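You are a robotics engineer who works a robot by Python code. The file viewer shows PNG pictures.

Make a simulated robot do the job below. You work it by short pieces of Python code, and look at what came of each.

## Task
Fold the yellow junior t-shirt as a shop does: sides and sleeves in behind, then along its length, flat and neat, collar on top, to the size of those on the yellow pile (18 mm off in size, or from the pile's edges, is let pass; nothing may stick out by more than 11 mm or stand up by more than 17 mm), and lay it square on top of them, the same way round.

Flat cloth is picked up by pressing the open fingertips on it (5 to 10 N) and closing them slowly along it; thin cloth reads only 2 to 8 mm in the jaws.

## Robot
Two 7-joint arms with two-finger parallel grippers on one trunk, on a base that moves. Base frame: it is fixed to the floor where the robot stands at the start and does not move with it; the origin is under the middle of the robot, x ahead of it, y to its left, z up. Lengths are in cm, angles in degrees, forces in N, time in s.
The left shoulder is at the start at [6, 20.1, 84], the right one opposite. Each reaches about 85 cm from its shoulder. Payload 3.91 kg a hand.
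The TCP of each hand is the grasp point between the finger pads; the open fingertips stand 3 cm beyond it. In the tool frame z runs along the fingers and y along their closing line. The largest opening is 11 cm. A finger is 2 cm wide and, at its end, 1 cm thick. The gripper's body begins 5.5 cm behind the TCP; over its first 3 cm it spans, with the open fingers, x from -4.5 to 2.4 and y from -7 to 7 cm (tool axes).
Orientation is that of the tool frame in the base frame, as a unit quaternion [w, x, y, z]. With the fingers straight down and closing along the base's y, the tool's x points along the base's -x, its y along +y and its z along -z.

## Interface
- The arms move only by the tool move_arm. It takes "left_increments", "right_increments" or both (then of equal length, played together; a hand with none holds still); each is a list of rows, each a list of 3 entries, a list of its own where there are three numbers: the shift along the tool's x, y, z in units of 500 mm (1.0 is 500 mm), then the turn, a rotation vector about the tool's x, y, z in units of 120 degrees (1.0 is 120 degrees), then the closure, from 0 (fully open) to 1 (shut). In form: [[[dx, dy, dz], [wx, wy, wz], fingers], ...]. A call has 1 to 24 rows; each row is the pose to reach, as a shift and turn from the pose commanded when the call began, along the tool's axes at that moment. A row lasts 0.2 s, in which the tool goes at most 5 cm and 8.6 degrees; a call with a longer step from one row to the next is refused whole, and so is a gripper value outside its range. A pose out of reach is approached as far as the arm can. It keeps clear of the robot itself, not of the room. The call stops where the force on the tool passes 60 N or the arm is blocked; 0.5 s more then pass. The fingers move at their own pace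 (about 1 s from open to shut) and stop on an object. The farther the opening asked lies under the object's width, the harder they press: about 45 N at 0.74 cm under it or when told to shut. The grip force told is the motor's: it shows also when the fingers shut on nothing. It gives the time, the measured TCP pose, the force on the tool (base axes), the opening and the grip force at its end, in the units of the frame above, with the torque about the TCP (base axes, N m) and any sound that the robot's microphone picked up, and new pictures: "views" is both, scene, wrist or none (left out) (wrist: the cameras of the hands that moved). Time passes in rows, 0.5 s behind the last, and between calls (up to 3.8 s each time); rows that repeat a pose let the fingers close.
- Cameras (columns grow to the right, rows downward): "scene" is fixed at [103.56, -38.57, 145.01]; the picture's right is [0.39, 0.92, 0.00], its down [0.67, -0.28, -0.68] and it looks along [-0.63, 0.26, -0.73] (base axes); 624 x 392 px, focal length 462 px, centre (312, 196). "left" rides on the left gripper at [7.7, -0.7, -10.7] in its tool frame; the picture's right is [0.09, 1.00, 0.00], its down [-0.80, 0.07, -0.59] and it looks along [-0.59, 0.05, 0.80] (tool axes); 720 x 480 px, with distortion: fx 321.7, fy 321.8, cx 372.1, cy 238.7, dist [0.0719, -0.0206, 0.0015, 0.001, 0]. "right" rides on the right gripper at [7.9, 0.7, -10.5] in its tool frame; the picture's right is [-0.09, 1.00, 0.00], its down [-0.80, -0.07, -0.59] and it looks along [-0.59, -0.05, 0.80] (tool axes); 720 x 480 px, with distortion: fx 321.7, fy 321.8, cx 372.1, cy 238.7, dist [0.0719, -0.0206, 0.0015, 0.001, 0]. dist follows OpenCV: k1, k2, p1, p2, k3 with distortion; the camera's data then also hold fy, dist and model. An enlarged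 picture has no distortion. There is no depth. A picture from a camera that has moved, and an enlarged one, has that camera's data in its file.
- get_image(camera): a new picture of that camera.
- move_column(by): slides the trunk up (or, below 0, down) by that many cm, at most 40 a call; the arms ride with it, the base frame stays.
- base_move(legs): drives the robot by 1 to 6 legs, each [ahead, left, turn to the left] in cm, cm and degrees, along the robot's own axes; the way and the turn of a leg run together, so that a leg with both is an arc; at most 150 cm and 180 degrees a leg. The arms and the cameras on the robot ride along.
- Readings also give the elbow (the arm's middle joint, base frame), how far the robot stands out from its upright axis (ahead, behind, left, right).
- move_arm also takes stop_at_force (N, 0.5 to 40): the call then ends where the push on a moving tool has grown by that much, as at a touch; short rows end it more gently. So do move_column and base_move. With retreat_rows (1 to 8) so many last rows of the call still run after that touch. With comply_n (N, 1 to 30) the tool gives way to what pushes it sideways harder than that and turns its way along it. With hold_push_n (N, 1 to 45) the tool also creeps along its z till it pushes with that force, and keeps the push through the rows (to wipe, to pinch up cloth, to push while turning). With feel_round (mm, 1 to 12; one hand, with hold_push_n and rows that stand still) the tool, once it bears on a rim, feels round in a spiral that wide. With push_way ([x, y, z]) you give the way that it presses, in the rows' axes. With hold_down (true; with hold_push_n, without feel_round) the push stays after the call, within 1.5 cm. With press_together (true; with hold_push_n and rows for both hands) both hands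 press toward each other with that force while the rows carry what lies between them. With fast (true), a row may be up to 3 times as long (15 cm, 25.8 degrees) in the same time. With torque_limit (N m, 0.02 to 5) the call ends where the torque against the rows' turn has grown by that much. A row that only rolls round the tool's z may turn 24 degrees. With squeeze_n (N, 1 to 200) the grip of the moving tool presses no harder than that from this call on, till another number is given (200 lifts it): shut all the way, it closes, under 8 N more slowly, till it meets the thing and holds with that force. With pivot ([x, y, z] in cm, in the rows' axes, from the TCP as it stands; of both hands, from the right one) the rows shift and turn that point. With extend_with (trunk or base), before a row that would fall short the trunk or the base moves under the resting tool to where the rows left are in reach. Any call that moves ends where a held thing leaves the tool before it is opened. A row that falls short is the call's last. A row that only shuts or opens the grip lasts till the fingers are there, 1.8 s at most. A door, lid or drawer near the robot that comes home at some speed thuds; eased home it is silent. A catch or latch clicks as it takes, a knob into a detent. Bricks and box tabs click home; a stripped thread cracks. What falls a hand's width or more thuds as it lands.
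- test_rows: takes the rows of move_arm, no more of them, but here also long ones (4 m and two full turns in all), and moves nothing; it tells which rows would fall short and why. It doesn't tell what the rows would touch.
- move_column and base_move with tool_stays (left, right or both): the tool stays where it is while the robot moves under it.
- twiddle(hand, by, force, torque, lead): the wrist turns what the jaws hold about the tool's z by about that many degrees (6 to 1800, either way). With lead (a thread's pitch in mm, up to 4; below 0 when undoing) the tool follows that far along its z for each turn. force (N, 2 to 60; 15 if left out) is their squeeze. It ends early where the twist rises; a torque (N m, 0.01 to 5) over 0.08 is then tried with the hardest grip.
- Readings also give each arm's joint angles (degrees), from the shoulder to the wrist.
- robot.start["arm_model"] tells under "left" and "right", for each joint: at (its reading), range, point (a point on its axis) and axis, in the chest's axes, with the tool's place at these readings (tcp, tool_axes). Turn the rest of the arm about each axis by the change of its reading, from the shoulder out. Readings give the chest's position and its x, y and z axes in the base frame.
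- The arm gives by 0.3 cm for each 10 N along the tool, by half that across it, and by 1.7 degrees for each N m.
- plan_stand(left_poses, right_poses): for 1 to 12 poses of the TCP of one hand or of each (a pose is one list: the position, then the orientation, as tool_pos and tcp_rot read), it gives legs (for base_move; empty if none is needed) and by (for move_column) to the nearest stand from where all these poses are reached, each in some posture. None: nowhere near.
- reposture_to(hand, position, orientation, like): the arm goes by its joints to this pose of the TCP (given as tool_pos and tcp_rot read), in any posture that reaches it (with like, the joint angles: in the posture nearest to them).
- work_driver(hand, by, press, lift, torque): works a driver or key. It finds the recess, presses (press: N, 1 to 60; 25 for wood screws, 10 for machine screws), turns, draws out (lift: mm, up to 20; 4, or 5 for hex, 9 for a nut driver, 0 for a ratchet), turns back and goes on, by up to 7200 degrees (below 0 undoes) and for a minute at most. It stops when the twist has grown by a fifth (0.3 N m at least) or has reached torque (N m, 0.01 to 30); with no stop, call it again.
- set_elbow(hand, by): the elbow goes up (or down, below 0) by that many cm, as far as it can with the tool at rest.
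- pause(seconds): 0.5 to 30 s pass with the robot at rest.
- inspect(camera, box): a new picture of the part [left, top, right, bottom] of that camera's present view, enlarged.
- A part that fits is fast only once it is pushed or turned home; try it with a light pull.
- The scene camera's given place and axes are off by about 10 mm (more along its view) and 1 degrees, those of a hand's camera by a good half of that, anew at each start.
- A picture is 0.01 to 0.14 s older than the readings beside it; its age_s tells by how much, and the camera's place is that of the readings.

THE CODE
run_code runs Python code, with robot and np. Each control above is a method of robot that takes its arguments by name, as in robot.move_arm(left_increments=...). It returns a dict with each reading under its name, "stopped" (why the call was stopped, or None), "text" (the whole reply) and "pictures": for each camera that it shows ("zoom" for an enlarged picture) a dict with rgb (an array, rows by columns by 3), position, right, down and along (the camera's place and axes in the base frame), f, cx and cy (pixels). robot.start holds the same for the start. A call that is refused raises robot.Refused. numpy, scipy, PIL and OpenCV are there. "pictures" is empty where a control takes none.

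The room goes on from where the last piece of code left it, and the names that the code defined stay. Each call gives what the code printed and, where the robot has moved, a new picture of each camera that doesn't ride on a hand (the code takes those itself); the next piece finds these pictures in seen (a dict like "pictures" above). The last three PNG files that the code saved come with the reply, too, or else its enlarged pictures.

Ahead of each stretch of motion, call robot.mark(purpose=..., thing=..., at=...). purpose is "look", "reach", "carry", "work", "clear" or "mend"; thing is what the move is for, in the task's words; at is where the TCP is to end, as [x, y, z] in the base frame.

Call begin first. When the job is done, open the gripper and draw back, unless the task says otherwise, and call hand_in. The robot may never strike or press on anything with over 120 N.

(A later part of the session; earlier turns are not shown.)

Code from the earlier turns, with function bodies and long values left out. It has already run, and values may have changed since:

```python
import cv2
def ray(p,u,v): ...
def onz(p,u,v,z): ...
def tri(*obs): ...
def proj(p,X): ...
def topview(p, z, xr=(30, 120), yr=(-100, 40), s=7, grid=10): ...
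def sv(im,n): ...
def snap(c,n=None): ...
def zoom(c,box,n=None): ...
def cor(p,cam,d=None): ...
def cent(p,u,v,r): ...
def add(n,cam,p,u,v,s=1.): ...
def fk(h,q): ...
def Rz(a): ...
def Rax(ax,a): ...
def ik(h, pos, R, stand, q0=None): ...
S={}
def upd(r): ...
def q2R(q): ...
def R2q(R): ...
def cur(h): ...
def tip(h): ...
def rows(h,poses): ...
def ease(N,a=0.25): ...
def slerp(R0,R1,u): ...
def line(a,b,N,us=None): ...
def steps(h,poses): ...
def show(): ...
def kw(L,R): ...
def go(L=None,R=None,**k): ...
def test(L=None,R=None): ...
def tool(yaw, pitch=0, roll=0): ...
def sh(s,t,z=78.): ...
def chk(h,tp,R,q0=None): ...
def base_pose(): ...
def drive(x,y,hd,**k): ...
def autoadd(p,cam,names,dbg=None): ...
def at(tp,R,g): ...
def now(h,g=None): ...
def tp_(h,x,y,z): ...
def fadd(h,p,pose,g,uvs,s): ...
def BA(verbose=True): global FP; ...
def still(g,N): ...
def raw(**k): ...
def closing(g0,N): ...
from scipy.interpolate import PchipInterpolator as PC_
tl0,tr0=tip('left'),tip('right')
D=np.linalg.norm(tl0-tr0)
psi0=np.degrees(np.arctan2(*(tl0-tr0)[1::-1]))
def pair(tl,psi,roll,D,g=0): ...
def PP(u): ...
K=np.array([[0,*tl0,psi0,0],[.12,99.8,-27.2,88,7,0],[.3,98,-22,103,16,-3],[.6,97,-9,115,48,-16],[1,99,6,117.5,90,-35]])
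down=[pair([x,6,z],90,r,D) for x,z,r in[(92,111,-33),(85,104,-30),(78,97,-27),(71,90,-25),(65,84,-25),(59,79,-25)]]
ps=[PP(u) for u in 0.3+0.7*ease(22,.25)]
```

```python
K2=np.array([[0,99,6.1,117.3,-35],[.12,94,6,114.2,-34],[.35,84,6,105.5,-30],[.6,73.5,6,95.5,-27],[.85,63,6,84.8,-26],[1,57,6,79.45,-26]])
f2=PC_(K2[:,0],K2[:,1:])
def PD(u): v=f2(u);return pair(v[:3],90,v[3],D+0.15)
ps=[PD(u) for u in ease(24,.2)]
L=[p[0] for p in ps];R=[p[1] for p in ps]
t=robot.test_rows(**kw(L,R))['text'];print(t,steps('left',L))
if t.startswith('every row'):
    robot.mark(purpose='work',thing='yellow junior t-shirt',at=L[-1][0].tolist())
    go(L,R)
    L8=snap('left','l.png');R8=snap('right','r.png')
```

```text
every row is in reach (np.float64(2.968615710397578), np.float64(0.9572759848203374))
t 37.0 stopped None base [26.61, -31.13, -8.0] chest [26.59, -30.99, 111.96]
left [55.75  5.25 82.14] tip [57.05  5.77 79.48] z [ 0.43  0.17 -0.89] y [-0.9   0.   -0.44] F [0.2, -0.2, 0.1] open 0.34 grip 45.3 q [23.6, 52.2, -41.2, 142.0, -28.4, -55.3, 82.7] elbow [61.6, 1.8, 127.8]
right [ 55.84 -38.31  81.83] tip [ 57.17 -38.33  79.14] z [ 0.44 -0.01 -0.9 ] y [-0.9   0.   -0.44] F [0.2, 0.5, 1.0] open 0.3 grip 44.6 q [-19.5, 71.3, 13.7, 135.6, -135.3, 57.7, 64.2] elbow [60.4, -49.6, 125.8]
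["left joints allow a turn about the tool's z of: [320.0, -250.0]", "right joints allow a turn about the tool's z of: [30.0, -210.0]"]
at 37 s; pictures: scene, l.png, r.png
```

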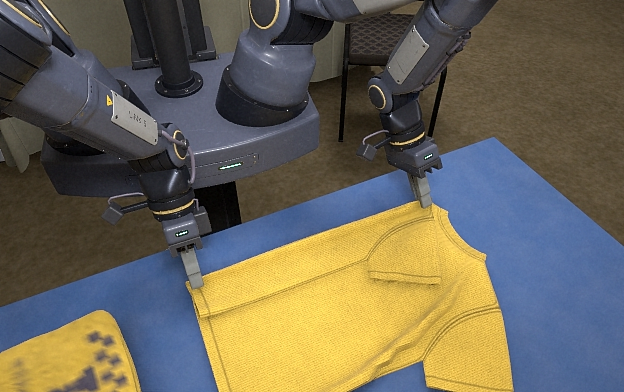

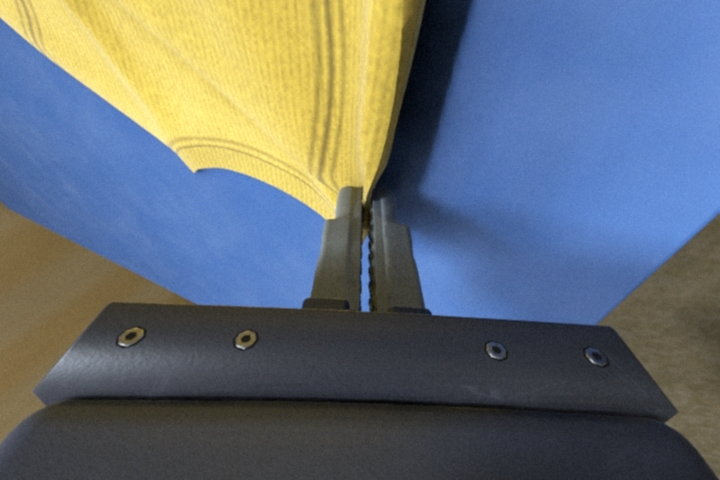

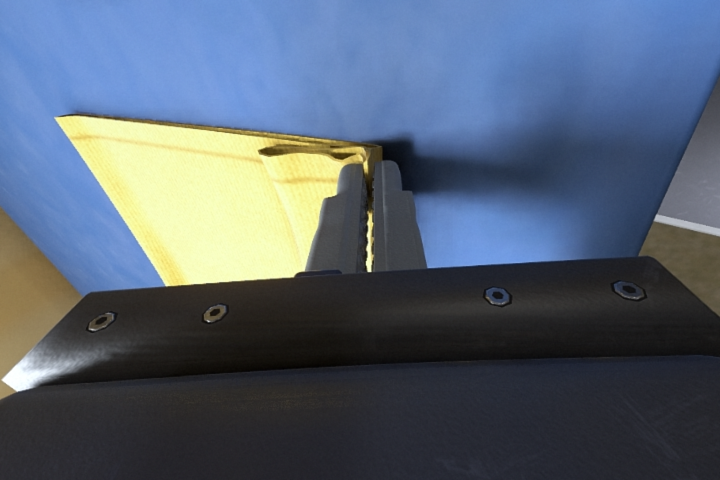

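```python
ZS4=zoom('scene',[170,180,520,392],'z1.png')
sv(topview(cor(ZS4,'scene'),78.4,xr=(50,98),yr=(-45,15),s=15,grid=5),'t1.png')
z=zoom('right',[230,100,430,233],'z2.png')
```

```text
at 37 s; pictures: z1.png, t1.png, z2.png
```

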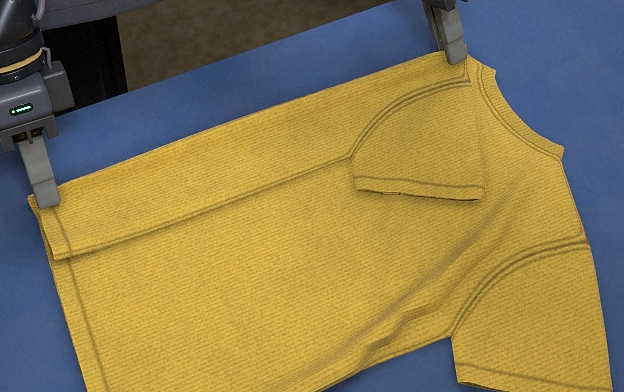

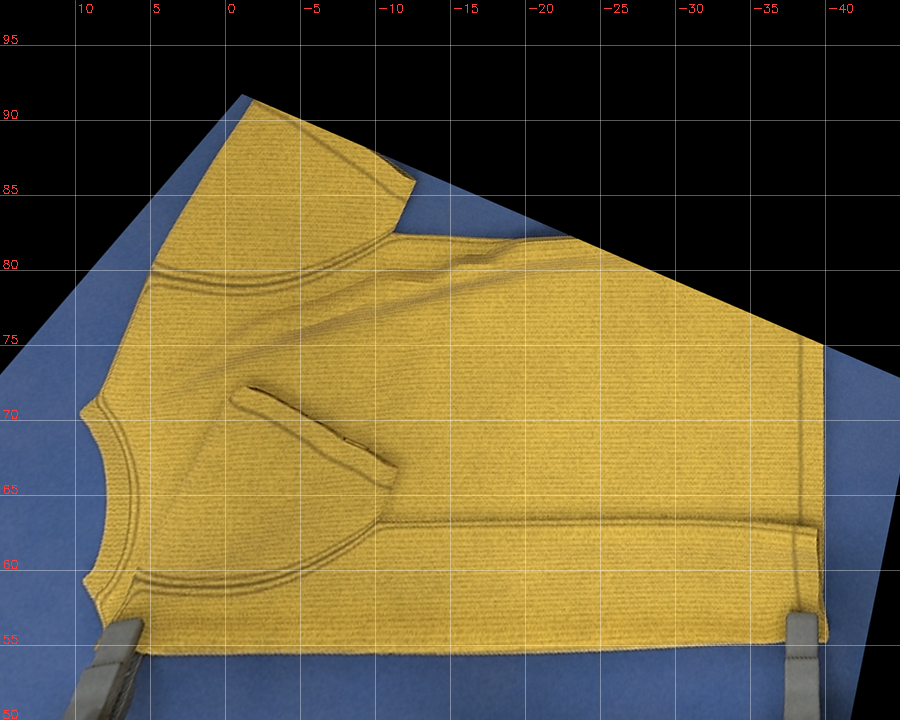

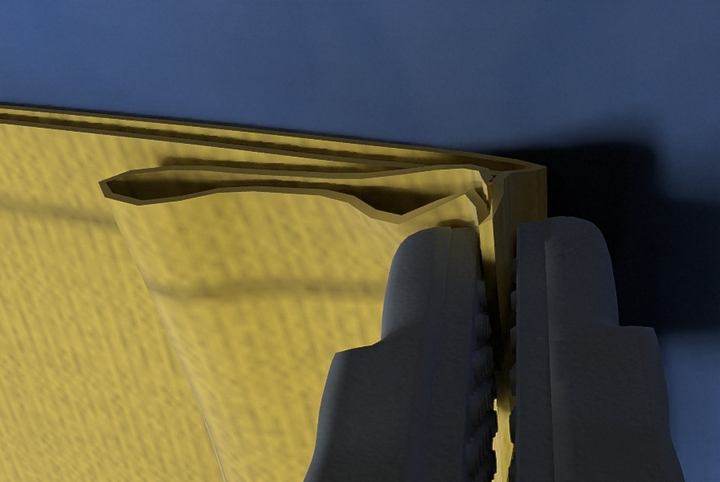

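```python
def curve(pts,R0,R1,g0,g1,N,ru=(0,1),gu=(0,1),a=.25):
    # smooth tip path through pts, by arc length; orientation and opening blended over parts of it
    pts=np.array(pts,float);d=np.r_[0,np.cumsum(np.linalg.norm(np.diff(pts,axis=0),axis=1))];f=PC_(d/d[-1],pts);out=[]
    for u in ease(N,a):
        w=np.clip((u-ru[0])/(ru[1]-ru[0]),0,1);k=np.clip((u-gu[0])/(gu[1]-gu[0]),0,1)
        out.append(at(f(min(u,1)),slerp(R0,R1,w),g0+(g1-g0)*k))
    return out
def release(h,g,back,N=3,up=.3):
    p,R=cur(h);t=tip(h)+[0,0,up]
    o=[at(t,R,g)]
    for u in (.25,.6,1)[:N]: o.append(at(t+np.array(back)*u,R,g))
    return o,t+np.array(back)
L,tl=release('left',2.4,[-1.6,0,3.2]);R,tr=release('right',2.4,[-1.6,0,3.2])
L=[L[0]]+L;R=[R[0]]+R
L+=curve([tl,tl+[0,0,4],[68,2,93],[82,-2,92.5],[89,-3.3,89]],cur('left')[1],tool(90),2.4,3.3,16,gu=(.1,.12),a=.15)
R+=curve([tr,tr+[0,0,4],[66,-38.2,93],[76,-38.2,92.5],[80.5,-38.2,89]],cur('right')[1],tool(90),2.4,3.3,16,gu=(.1,.12),a=.15)
t=robot.test_rows(**kw(L,R))['text'];print(t,steps('left',L),steps('right',R))
if t.startswith('every row'):
    robot.mark(purpose='clear',thing='yellow junior t-shirt',at=L[4][0].tolist())
    go(L,R)
    L9=snap('left','l.png');R9=snap('right','r.png')
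```

```text
every row is in reach (np.float64(3.6753942193917175), np.float64(1.9480011004849258)) (np.float64(2.8048346339761734), np.float64(1.845235946295505))
t 41.7 stopped None base [26.61, -31.13, -8.0] chest [26.71, -31.03, 112.05]
left [88.99 -3.18 92.01] tip [88.99 -3.18 89.01] z [ 0. -0. -1.] y [-1.   -0.01  0.  ] F [0.0, 0.3, 0.1] open 3.34 grip 0.1 q [6.1, 53.0, -18.5, 66.7, -5.4, 55.8, 84.2] elbow [63.0, -6.0, 130.2]
right [ 80.47 -38.23  91.98] tip [ 80.47 -38.22  88.98] z [-0.  0. -1.] y [-1. -0.  0.] F [-0.3, -0.1, -0.1] open 3.31 grip 0.1 q [-6.5, 65.6, 27.1, 72.9, -49.7, 63.6, -47.0] elbow [59.7, -57.5, 126.4]
["left joints allow a turn about the tool's z of: [280.0, -110.0]", "right joints allow a turn about the tool's z of: [280.0, -130.0]"]
at 42 s; pictures: scene, l.png, r.png
```

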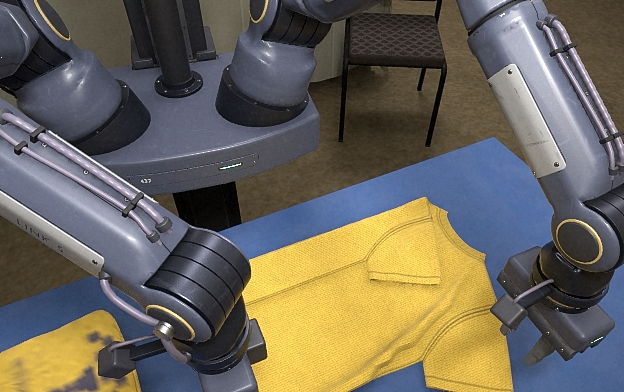

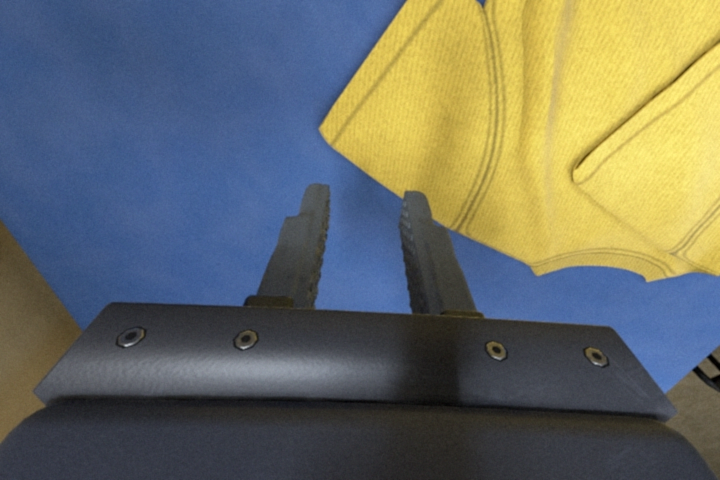

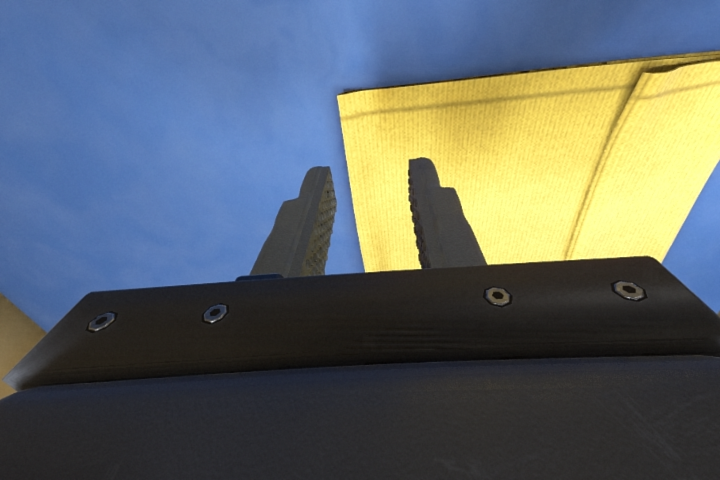

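```python
ZS5=zoom('scene',[230,180,520,392])
sv(topview(cor(L9,'left'),78.4,xr=(50,98),yr=(-16,15),s=18,grid=2),'t1.png')
sv(topview(cor(R9,'right'),78.4,xr=(50,98),yr=(-45,-14),s=18,grid=2),'t2.png')
sv(topview(cor(ZS5,'scene'),78.6,xr=(50,98),yr=(-40,15),s=18,grid=2),'t3.png')
```

```text
at 42 s; pictures: t1.png, t2.png, t3.png
```

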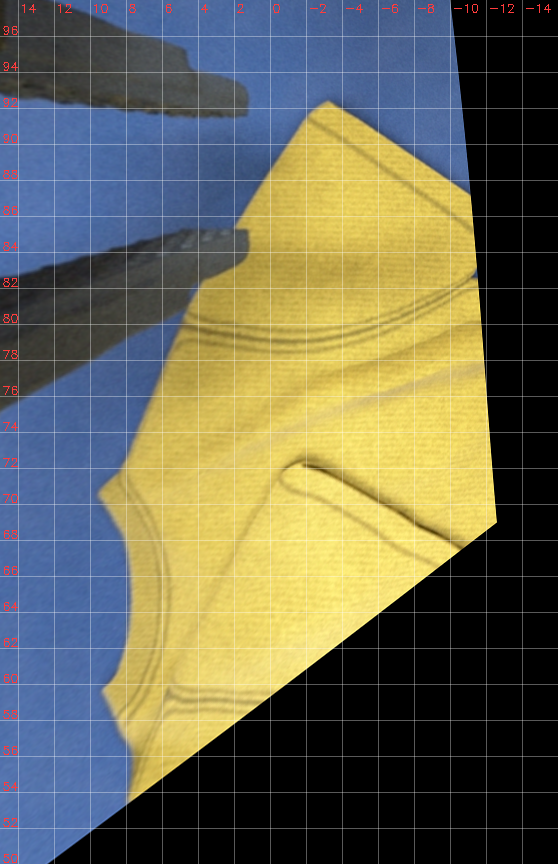

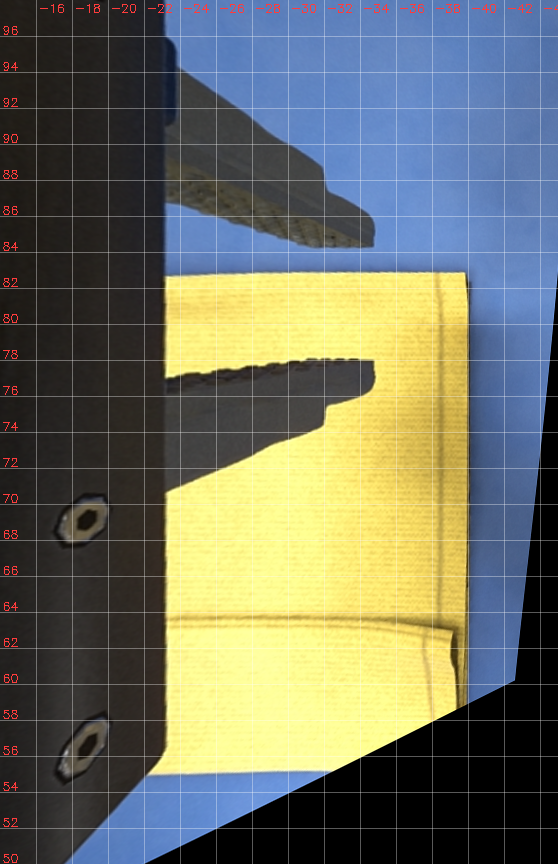

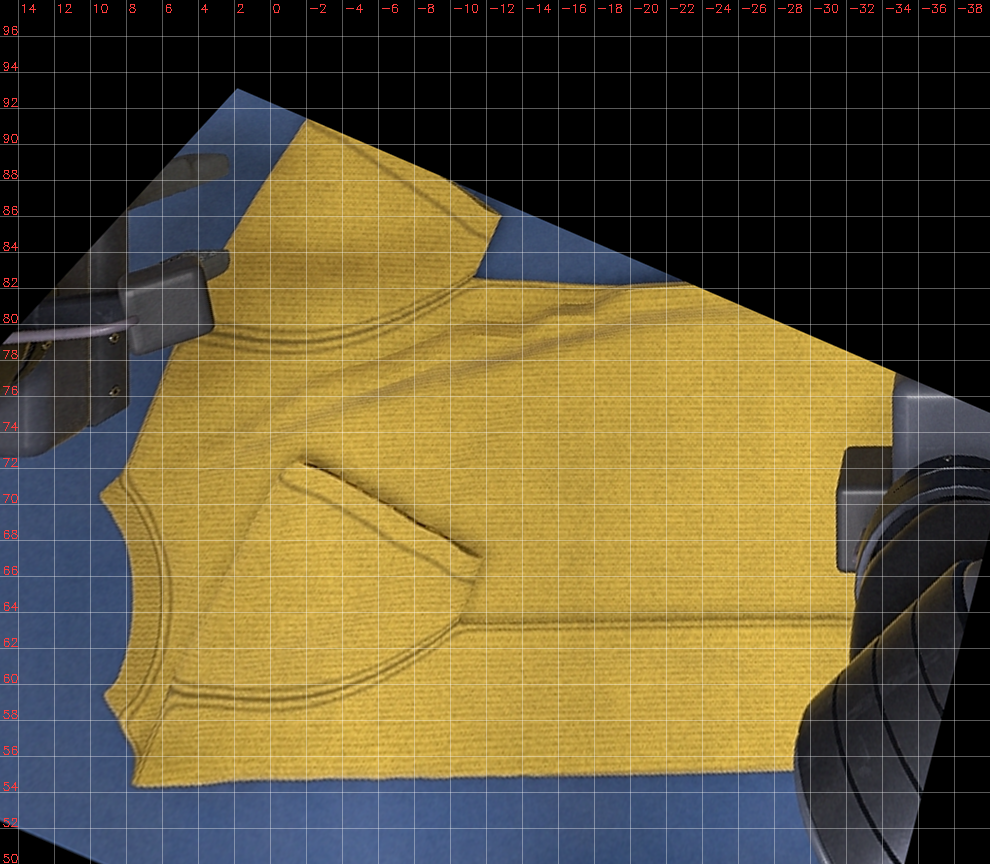

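```python
robot.mark(purpose='reach',thing='yellow junior t-shirt (far sleeve and hem corner)',at=[89.2,-3.7,81.3])
go(line(now('left',3.3),at([89.2,-3.7,78.9],tool(90),3.3),5),line(now('right',3.3),at([80.45,-38.4,78.9],tool(90),3.3),5))
raw(left_increments=still(3.3,5),right_increments=still(3.3,5),hold_push_n=7)
L10=snap('left','l.png');R10=snap('right','r.png')
```

```text
t 43.7 stopped None base [26.61, -31.13, -8.0] chest [26.73, -31.03, 112.04]
left [89.23 -3.67 81.9 ] tip [89.22 -3.67 78.9 ] z [-0.  0. -1.] y [-1.  0.  0.] F [0.0, 0.3, 0.2] open 3.34 grip 0.0 q [9.9, 64.7, -17.8, 63.4, -4.2, 47.1, 83.5] elbow [66.2, -6.2, 123.8]
right [ 80.48 -38.32  81.87] tip [ 80.48 -38.31  78.87] z [ 0.  0. -1.] y [-1.  0.  0.] F [-0.2, -0.2, 0.1] open 3.31 grip 0.0 q [-4.8, 76.4, 23.1, 70.3, -54.9, 54.7, -45.3] elbow [62.0, -56.4, 120.5]
["left joints allow a turn about the tool's z of: [280.0, -110.0]", "right joints allow a turn about the tool's z of: [270.0, -130.0]"]
t 44.9 stopped None base [26.61, -31.13, -8.0] chest [26.6, -31.04, 112.07]
left [89.25 -3.71 81.25] tip [89.26 -3.71 78.25] z [ 0. -0. -1.] y [-1.  0. -0.] F [-1.7, 0.3, 8.6] open 3.34 grip 0.0 q [10.2, 65.8, -17.8, 62.6, -4.1, 46.6, 83.5] elbow [66.4, -6.2, 123.3]
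right [ 80.49 -38.3   81.26] tip [ 80.49 -38.29  78.26] z [-0.  0. -1.] y [-1. -0. -0.] F [-1.2, 0.3, 6.9] open 3.33 grip 0.2 q [-4.8, 77.4, 22.8, 69.5, -55.0, 54.4, -45.6] elbow [62.2, -56.2, 120.0]
at 45 s; pictures: scene, l.png, r.png
```

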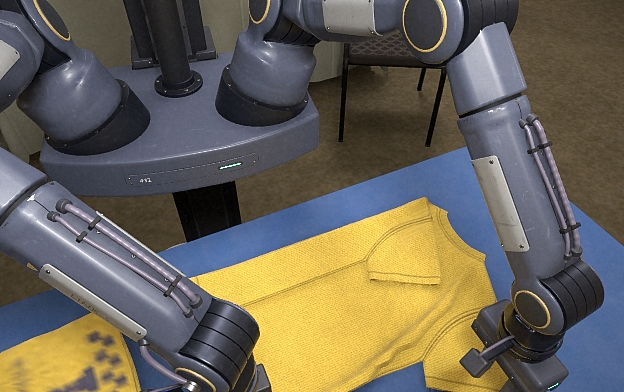

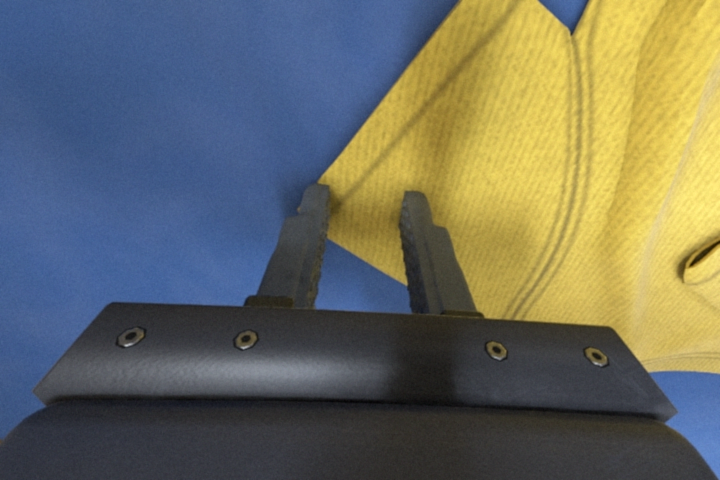

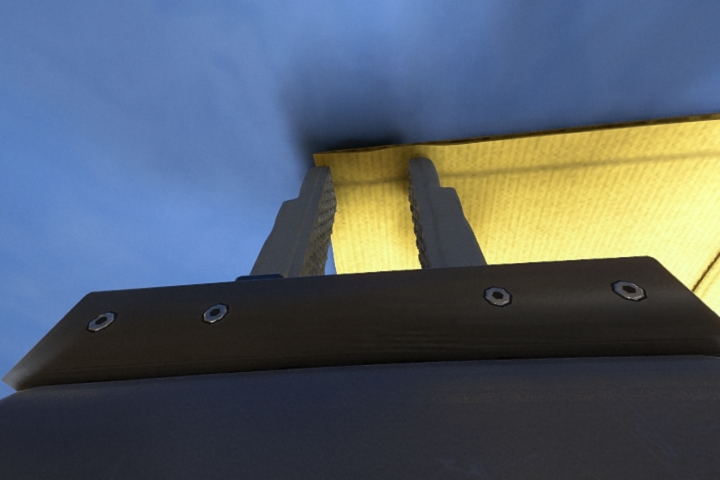

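```python
robot.mark(purpose='work',thing='yellow junior t-shirt (second side and sleeve)',at=S['left_tool_pos'])
c=closing(3.3,8)+still(0,1)
raw(left_increments=c,right_increments=c,hold_push_n=7)
L11=snap('left','l.png');R11=snap('right','r.png')
ZS6=zoom('scene',[170,180,520,392])
sv(topview(cor(ZS6,'scene'),78.6,xr=(50,98),yr=(-42,15),s=18,grid=2),'t3.png')
```

```text
t 48.9 stopped None base [26.61, -31.13, -8.0] chest [26.63, -31.05, 112.05]
left [89.29 -3.72 81.25] tip [89.31 -3.72 78.25] z [ 0.01 -0.   -1.  ] y [-1.    0.   -0.01] F [0.4, 0.0, 7.5] open 0.23 grip 44.4 q [10.1, 65.6, -17.8, 62.9, -4.0, 46.2, 83.5] elbow [66.4, -6.2, 123.3]
right [ 80.49 -38.3   81.27] tip [ 80.49 -38.31  78.27] z [ 0. -0. -1.] y [-1.  0.  0.] F [-0.2, 0.0, 7.1] open 0.21 grip 45.0 q [-5.1, 77.3, 22.6, 69.5, -55.0, 54.5, -45.3] elbow [62.2, -56.1, 120.0]
at 49 s; pictures: scene, l.png, r.png, t3.png
```

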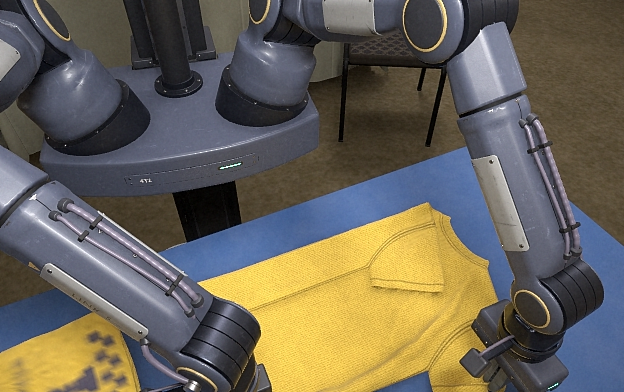

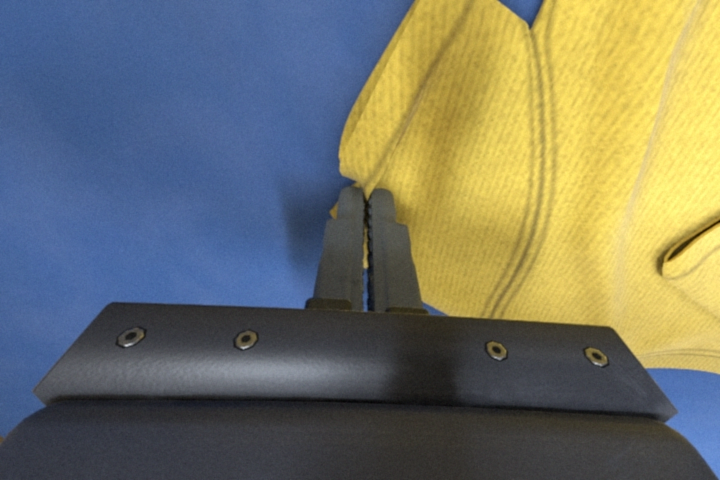

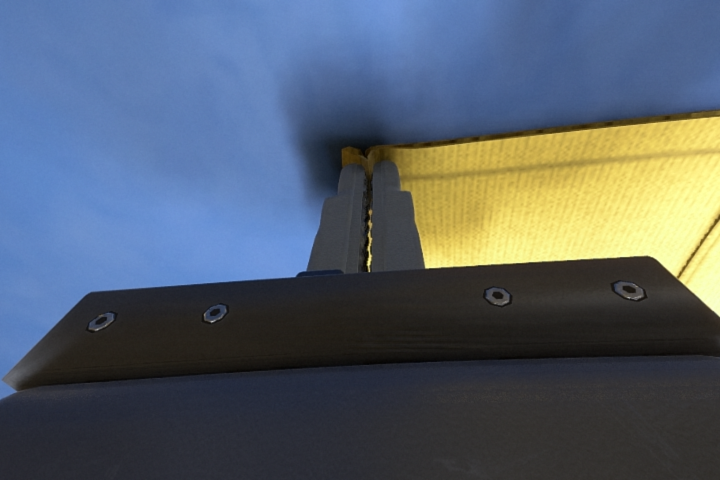

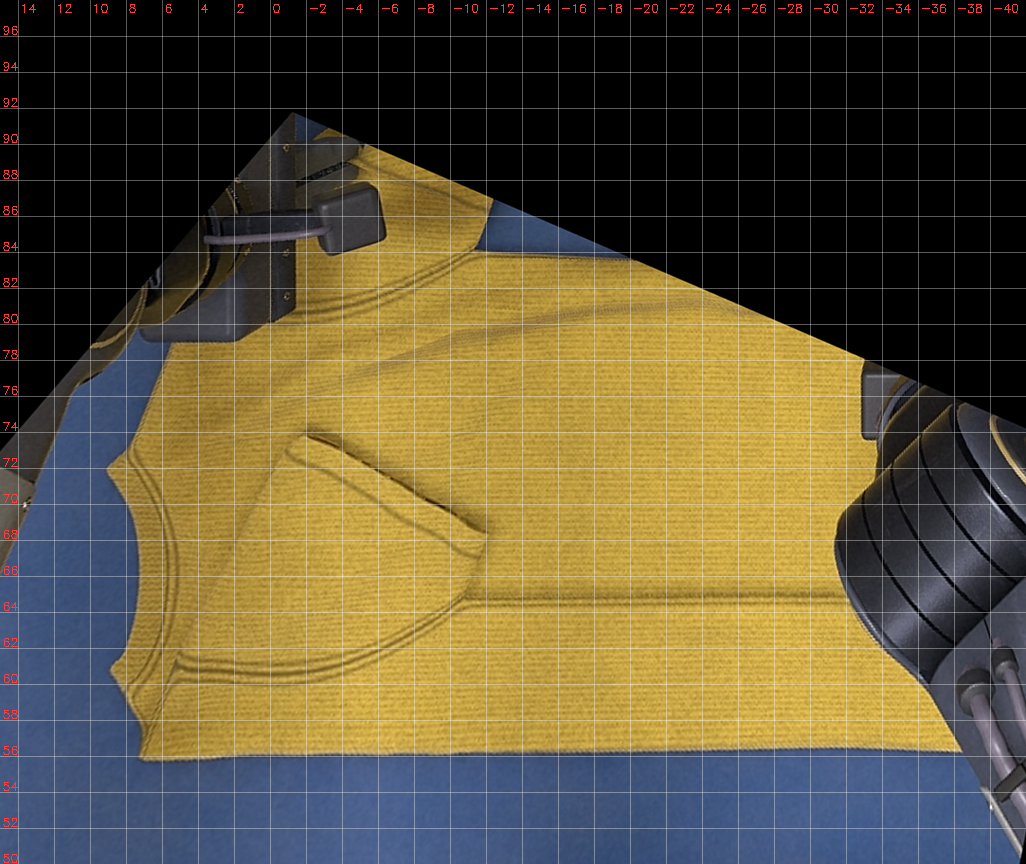

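```python
def arc(h,end,H,R1,N,g=0,pw=1.45,ru=(.35,1),a=.25):
    t0=tip(h);R0=cur(h)[1];end=np.array(end,float)
    u=np.linspace(0,1,201);c=1-2*u
    pts=t0+(end-t0)*u[:,None];pts[:,2]+=H*(1-np.abs(c)**pw)
    d=np.r_[0,np.cumsum(np.linalg.norm(np.diff(pts,axis=0),axis=1))];d/=d[-1];out=[]
    for w in ease(N,a):
        uu=np.interp(w,d,u);p=np.array([np.interp(uu,u,pts[:,i]) for i in range(3)])
        out.append(at(p,slerp(R0,R1,np.clip((uu-ru[0])/(ru[1]-ru[0]),0,1)),g))
    return out
Rrel=Rax([0,1,0],-22)@tool(90);print(Rrel[:,2])
L=arc('left',[62.3,-3.6,80.1],12.7,Rrel,22);R=arc('right',[71.9,-38.35,79.4],3.9,Rrel,22)
t=robot.test_rows(**kw(L,R))['text'];print(t,steps('left',L),steps('right',R))
if t.startswith('every row'):
    robot.mark(purpose='work',thing='yellow junior t-shirt (second side and sleeve)',at=L[-1][0].tolist())
    go(L,R)
    L12=snap('left','l.png');R12=snap('right','r.png')
    ZS7=zoom('scene',[170,180,520,392])
    sv(topview(cor(ZS7,'scene'),78.7,xr=(50,88),yr=(-42,15),s=18,grid=2),'t3.png')
```

```text
[ 0.37  0.   -0.93]
every row is in reach (np.float64(2.1956611360175255), np.float64(2.4703520093226032)) (np.float64(0.7747190295261742), np.float64(2.448108866545598))
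t 54.1 stopped None base [26.61, -31.13, -8.0] chest [26.62, -31.01, 112.09]
left [61.05 -3.62 82.72] tip [62.17 -3.62 79.94] z [ 0.37 -0.   -0.93] y [-0.93  0.   -0.37] F [0.1, 0.1, 0.0] open 0.21 grip 44.8 q [14.9, 45.6, -25.7, 139.9, -17.3, -34.9, 82.2] elbow [60.1, -1.3, 132.2]
right [ 70.78 -38.36  81.95] tip [ 71.9  -38.36  79.17] z [ 0.37 -0.   -0.93] y [-0.93 -0.   -0.37] F [0.3, 0.0, 0.6] open 0.21 grip 44.5 q [-20.9, 64.5, 1.9, 109.5, -110.1, 26.3, 28.6] elbow [58.6, -50.5, 129.5]
["left joints allow a turn about the tool's z of: [220.0, -230.0]", "right joints allow a turn about the tool's z of: [190.0, -270.0]"]
at 54 s; pictures: scene, l.png, r.png, t3.png
```

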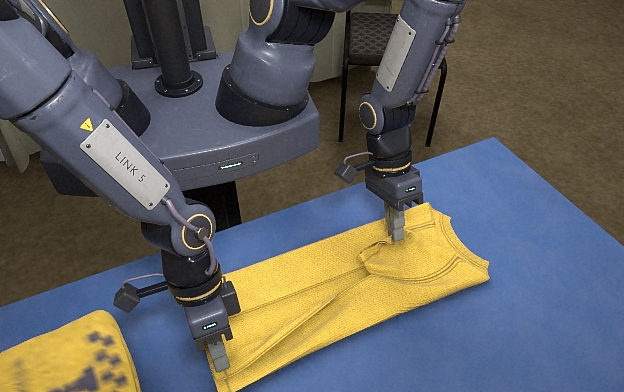

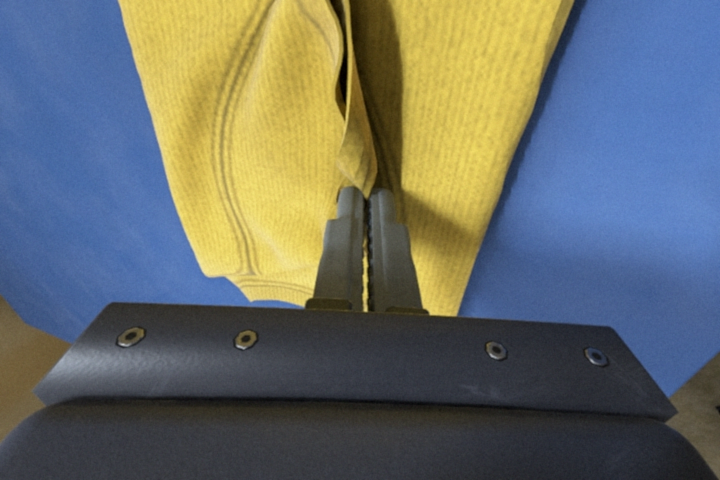

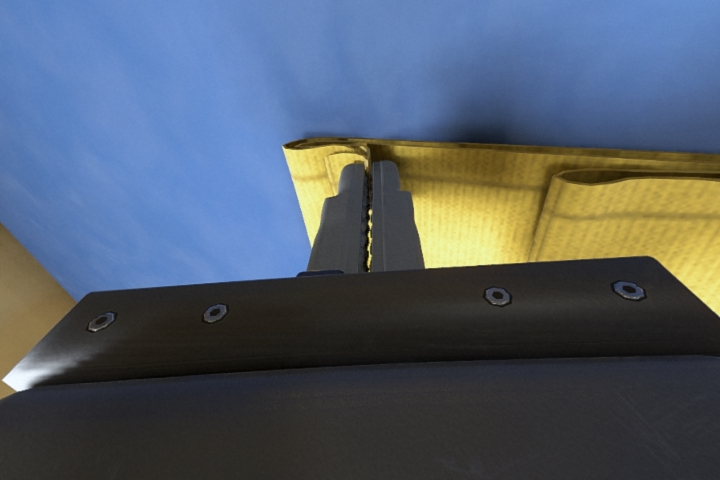

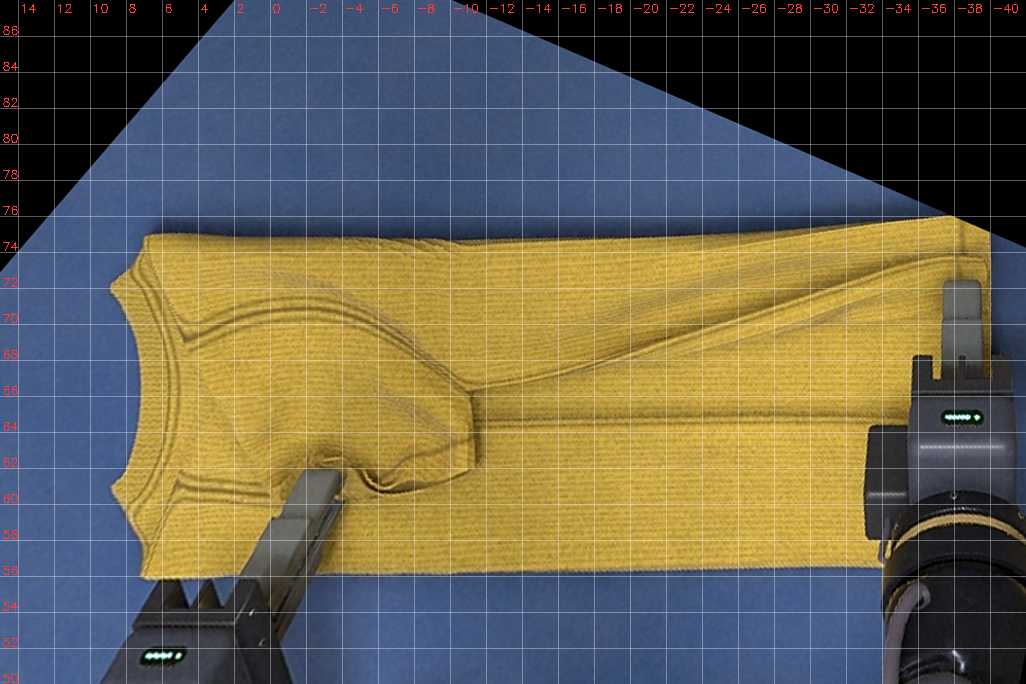

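```python
robot.mark(purpose='clear',thing='yellow junior t-shirt',at=(cur('left')[0]+[-4,0,3]).tolist())
L=[at(tip('left')+[0,0,.4],cur('left')[1],2.6)]*3;R=[at(tip('right')+[0,0,.45],cur('right')[1],2.6)]*3
go(L,R)
L13=snap('left','l.png');R13=snap('right','r.png')
ZS8=zoom('scene',[190,190,510,392],'z1.png')
```

```text
t 55.0 stopped None base [26.61, -31.13, -8.0] chest [26.63, -31.01, 112.09]
left [61.14 -3.58 83.05] tip [62.26 -3.58 80.27] z [ 0.37 -0.   -0.93] y [-0.93  0.   -0.37] F [-0.1, 0.3, -0.1] open 2.6 grip 0.1 q [14.7, 44.7, -25.8, 140.0, -17.3, -34.1, 82.2] elbow [59.7, -1.3, 132.6]
right [ 70.75 -38.37  82.32] tip [ 71.87 -38.35  79.54] z [ 0.37  0.01 -0.93] y [-0.93  0.   -0.37] F [0.1, 0.1, 0.3] open 2.6 grip 0.0 q [-20.7, 63.8, 2.1, 110.0, -110.3, 26.1, 28.8] elbow [58.4, -50.8, 129.8]
["left joints allow a turn about the tool's z of: [230.0, -230.0]", "right joints allow a turn about the tool's z of: [190.0, -270.0]"]
at 55 s; pictures: scene, l.png, r.png, z1.png
```

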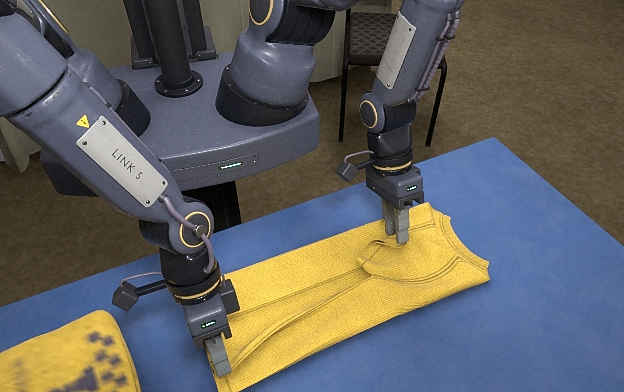

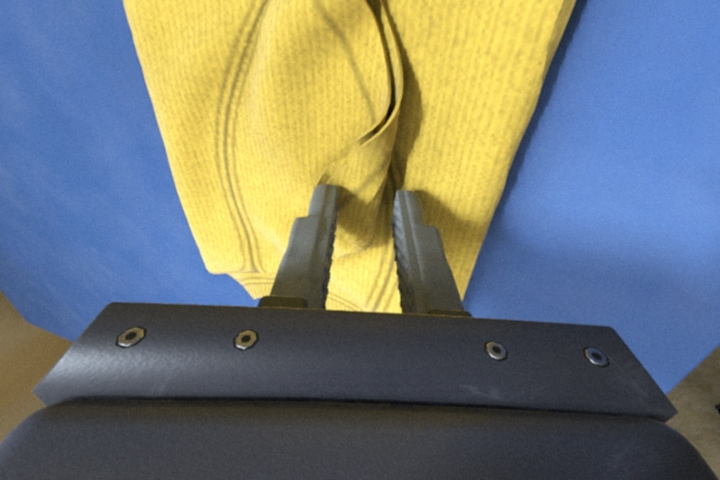

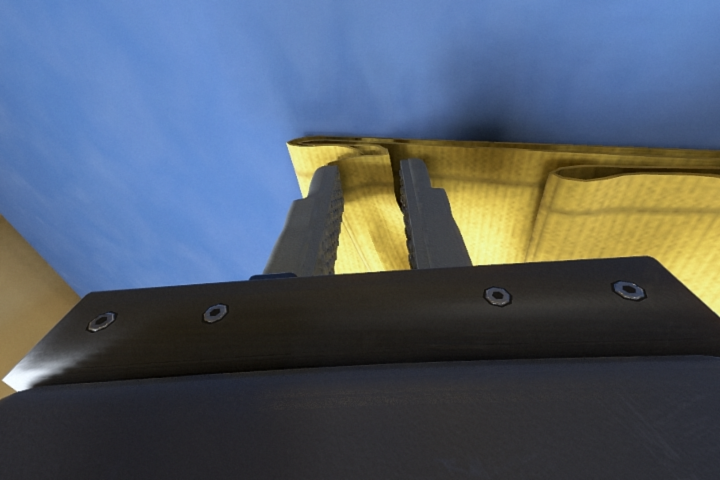

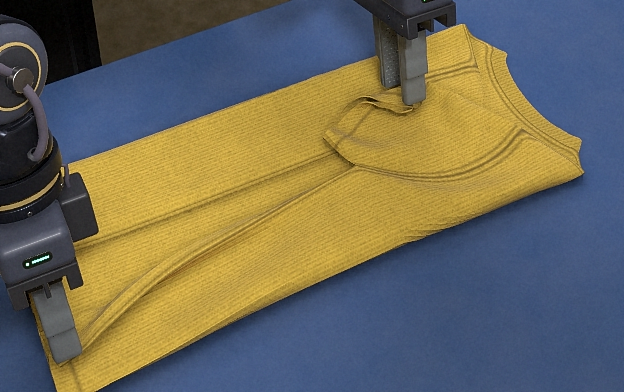

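```python
tl,tr=tip('left'),tip('right')
L=curve([tl,tl+[-2,0,0],tl+[-4.2,0,.3],tl+[-5,0,3],tl+[-3,-2,10],[63,-10,97]],cur('left')[1],tool(90),2.6,3.4,16,ru=(.3,1),gu=(.5,.52),a=.4)
R=curve([tr,tr+[-2,0,-.1],tr+[-3.8,0,.1],tr+[-4.8,0,3],tr+[-5,0,10],[65,-38.5,96]],cur('right')[1],tool(90),2.6,3.4,16,ru=(.3,1),gu=(.5,.52),a=.4)
t=robot.test_rows(**kw(L,R))['text'];print(t,steps('left',L),steps('right',R))
if t.startswith('every row'):
    go(L,R)
    L14=snap('left','l.png');R14=snap('right','r.png')
    ZS9=zoom('scene',[190,190,510,392],'z1.png')
```

```text
every row is in reach (np.float64(2.2546029138079655), np.float64(2.7355393045321277)) (np.float64(2.109857644056439), np.float64(2.755752282370203))
t 59.4 stopped None base [26.61, -31.13, -8.0] chest [26.58, -31.05, 112.04]
left [63.02 -9.93 99.98] tip [63.02 -9.94 96.98] z [ 0. -0. -1.] y [-1.   -0.01  0.  ] F [-0.1, 0.3, 0.0] open 3.4 grip 0.0 q [-46.3, 19.3, -59.2, 127.0, -4.8, 39.0, 90.9] elbow [43.2, -9.7, 144.8]
right [ 64.99 -38.45  99.03] tip [ 65.   -38.45  96.03] z [ 0. -0. -1.] y [-1. -0. -0.] F [0.0, 0.1, -0.2] open 3.4 grip 0.0 q [-11.0, 40.7, 25.7, 107.9, -42.4, 54.7, -33.9] elbow [50.4, -59.5, 137.6]
["left joints allow a turn about the tool's z of: [290.0, -150.0]", "right joints allow a turn about the tool's z of: [290.0, -150.0]"]
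at 59 s; pictures: scene, l.png, r.png, z1.png
```

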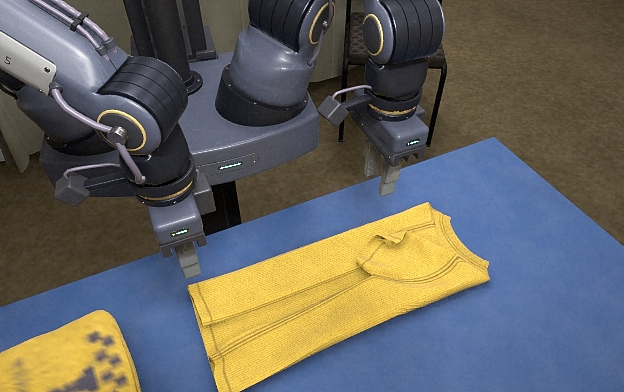

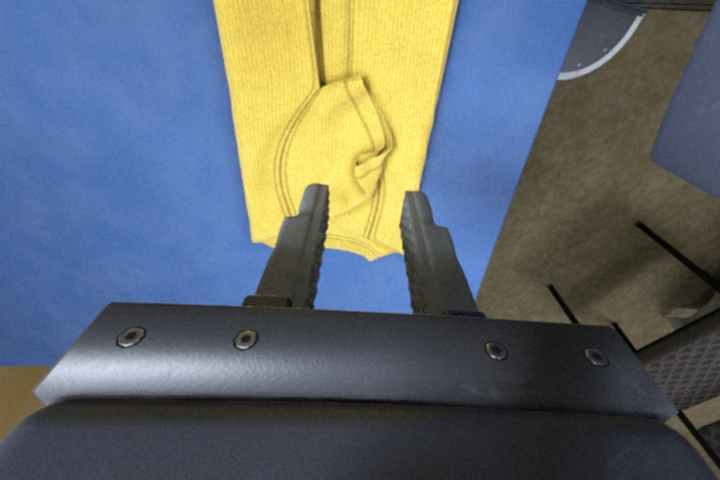

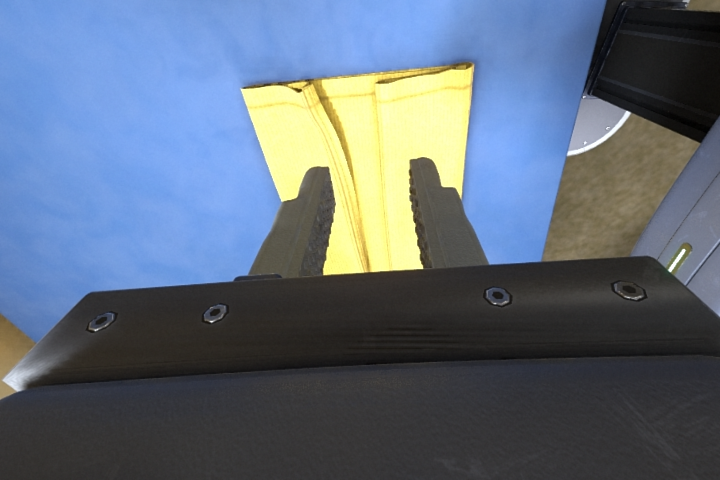

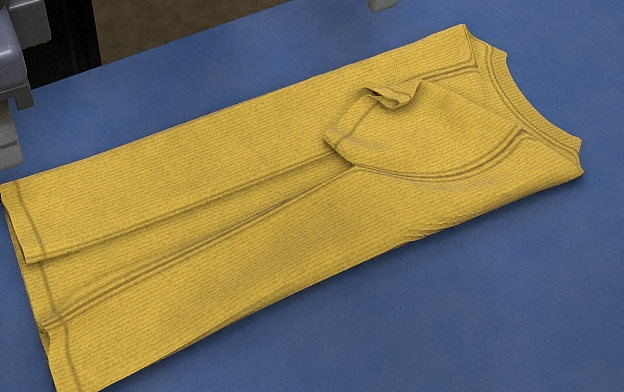

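```python
ZL6=zoom('left',[290,60,440,200],'z1.png')
ZR6=zoom('right',[230,40,490,150],'z2.png')
ZS10=zoom('scene',[345,210,445,280],'z3.png')
```

```text
at 59 s; pictures: z1.png, z2.png, z3.png
```

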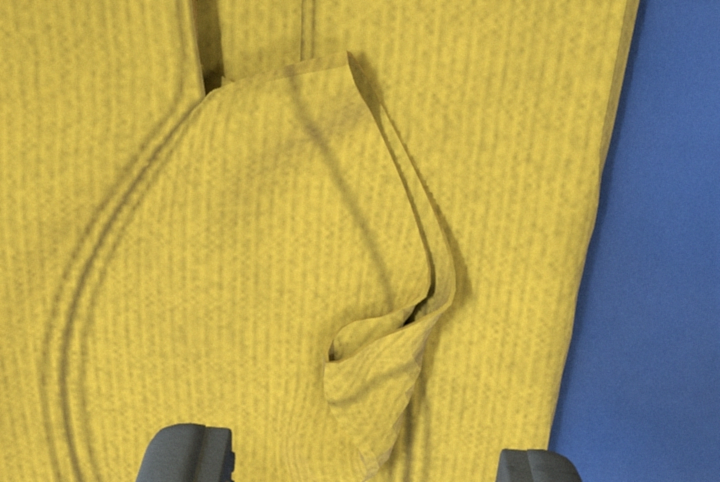

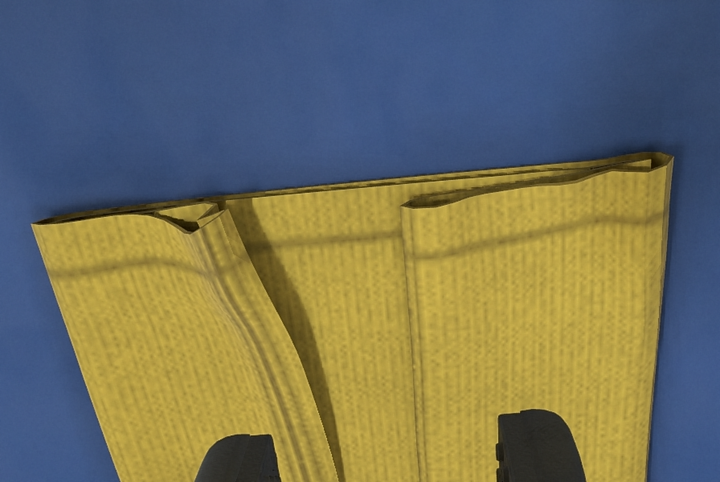

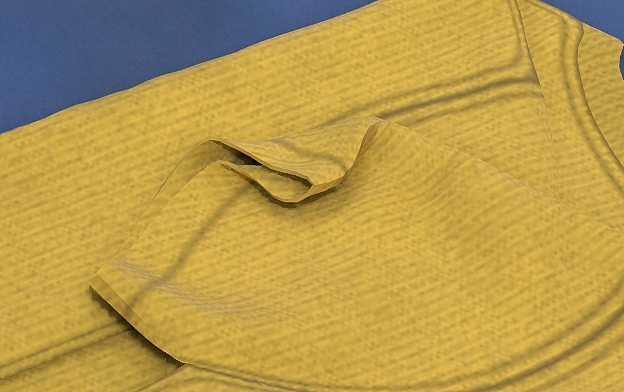

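```python
a,b=cor(ZL6,'left'),cor(ZS10,'scene')
for nm,u1,u2 in[('tip',(325,362),(310,192)),('foldend',(375,472),(378,117)),('open',(455,290),(213,140)),('ul',(347,52),(92,280))]: print(nm,tri((a,*u1),(b,*u2)))
print('chair',onz(cor(scene0,'scene'),428,146,0),onz(cor(scene0,'scene'),341,141,0))
sv(topview(cor(L14,'left'),78.6,xr=(50,82),yr=(-20,15),s=20,grid=2),'t1.png')
sv(topview(cor(R14,'right'),78.5,xr=(50,82),yr=(-48,-14),s=20,grid=2),'t2.png')
def emul(stand,poses):
    p,h0=base_pose();Q=Rz(h0-stand[2]);o=np.array([stand[0],stand[1],0]);o0=np.r_[p,0]
    return [(Q@(a-o)+o0,Q@R,g) for a,R,g in poses]
def seq(x,yaw):
    R=tool(yaw)
    o=[at([x,-37.2,88],R,4.4),at([x,-37.2,78.5],R,4.4)]
    o+=[at([x-.7*u,-37.2+39*u,78.5+1.4*u+19*(1-abs(1-2*u)**1.45)],R,0) for u in np.linspace(0,1,9)[1:]]
    o+=[at([x-.7,8,80],R,3),at([x-.7,-15,90],R,3),at([x-.7,-15,79],R,3),at([x-.7,-15,109],R,0)]
    return o
for st in[(25.5,-26,8),(25.5,-24,0),(26.58,-31.05,-7.8)]:
    L=[at([58.7,-25,96],tool(45),4)]+seq(58.7,0);R=[at([73.6,-42,96],tool(135),4)]+seq(73.6,180)
    print(st,robot.test_rows(**kw(emul(st,L),emul(st,R)))['text'])
```

```text
tip (array([63.51, -4.91, 80.55]), [0.09, 0.09])
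foldend (array([61.81, -1.52, 80.62]), [0.02, 0.02])
open (array([60.14, -6.76, 80.  ]), [0.24, 0.24])
ul (array([ 63.53, -12.62,  80.09]), [0.05, 0.05])
chair [-32.48  82.36   0.  ] [-52.44  45.33   0.  ]
(25.5, -26, 8) right hand would fall short: row 12 (row 12: joint 4 at its end (1 is at the shoulder); short by 1.5 cm and 0.0 degrees; another posture of the arm reaches the last pose; with extend_with the robot looks for a place from which the rows are in reach)
(25.5, -24, 0) right hand would fall short: row 12 (row 12: joint 4 at its end (1 is at the shoulder); short by 2.8 cm and 0.0 degrees; another posture of the arm reaches the last pose; with extend_with the robot looks for a place from which the rows are in reach)
(26.58, -31.05, -7.8) right hand would fall short: row 11, 12, 13 (row 11: joint 4 at its end (1 is at the shoulder); short by 8.1 cm and 0.0 degrees; another posture of the arm reaches the last pose; with extend_with the robot looks for a place from which the rows are in reach)
at 59 s; pictures: scene, t1.png, t2.png
```

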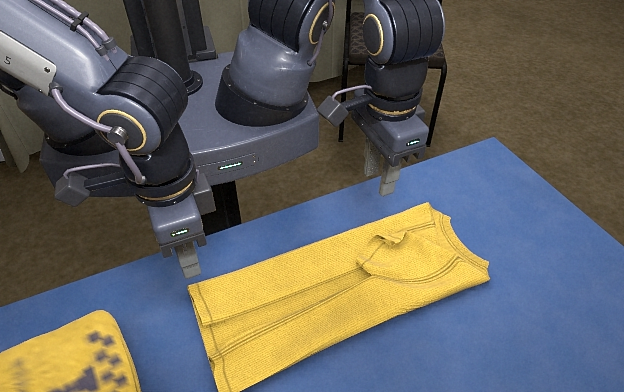

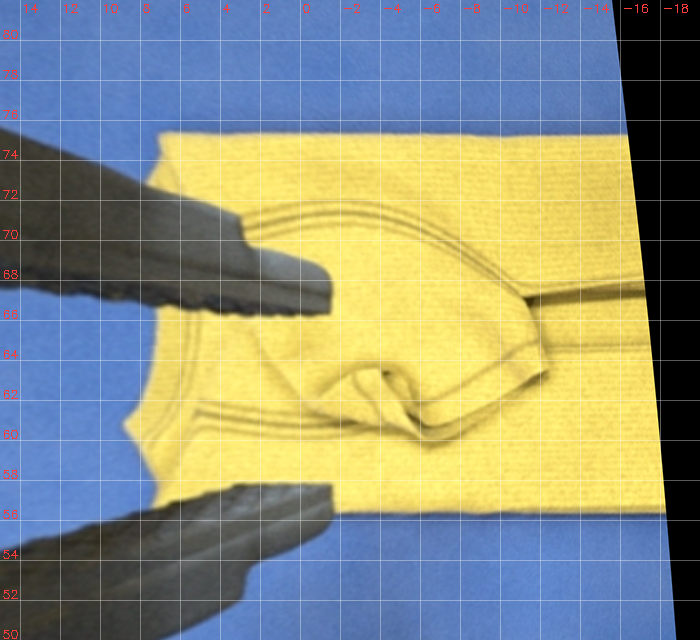

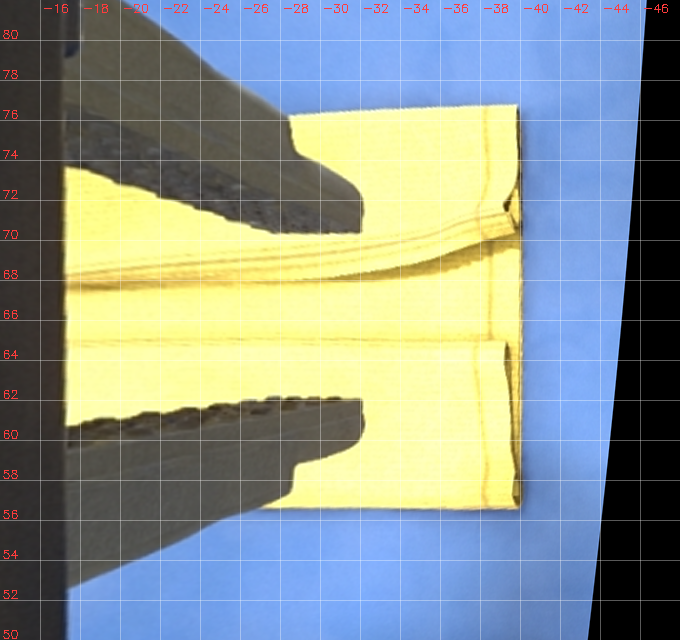

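```python
ZL7=zoom('left',[235,60,445,270],'z1.png');ZS11=zoom('scene',[345,190,505,300],'z2.png')
a,b=cor(ZL7,'left'),cor(ZS11,'scene')
ims=[]
for z in (78.8,79.4,80.0):
    A=topview(a,z,xr=(54,77),yr=(-15,11),s=14,grid=0)[...,0].astype(float);B=topview(b,z,xr=(54,77),yr=(-15,11),s=14,grid=0)[...,0].astype(float)
    f=lambda x:np.clip(128+6*(cv2.GaussianBlur(x,(0,0),1.5)-cv2.GaussianBlur(x,(0,0),8)),0,255)
    ims.append(np.stack([f(A),f(B),f(B)],2).astype(np.uint8))
sv(np.hstack(ims),'t1.png')
```

```text
at 59 s; pictures: z1.png, z2.png, t1.png
```

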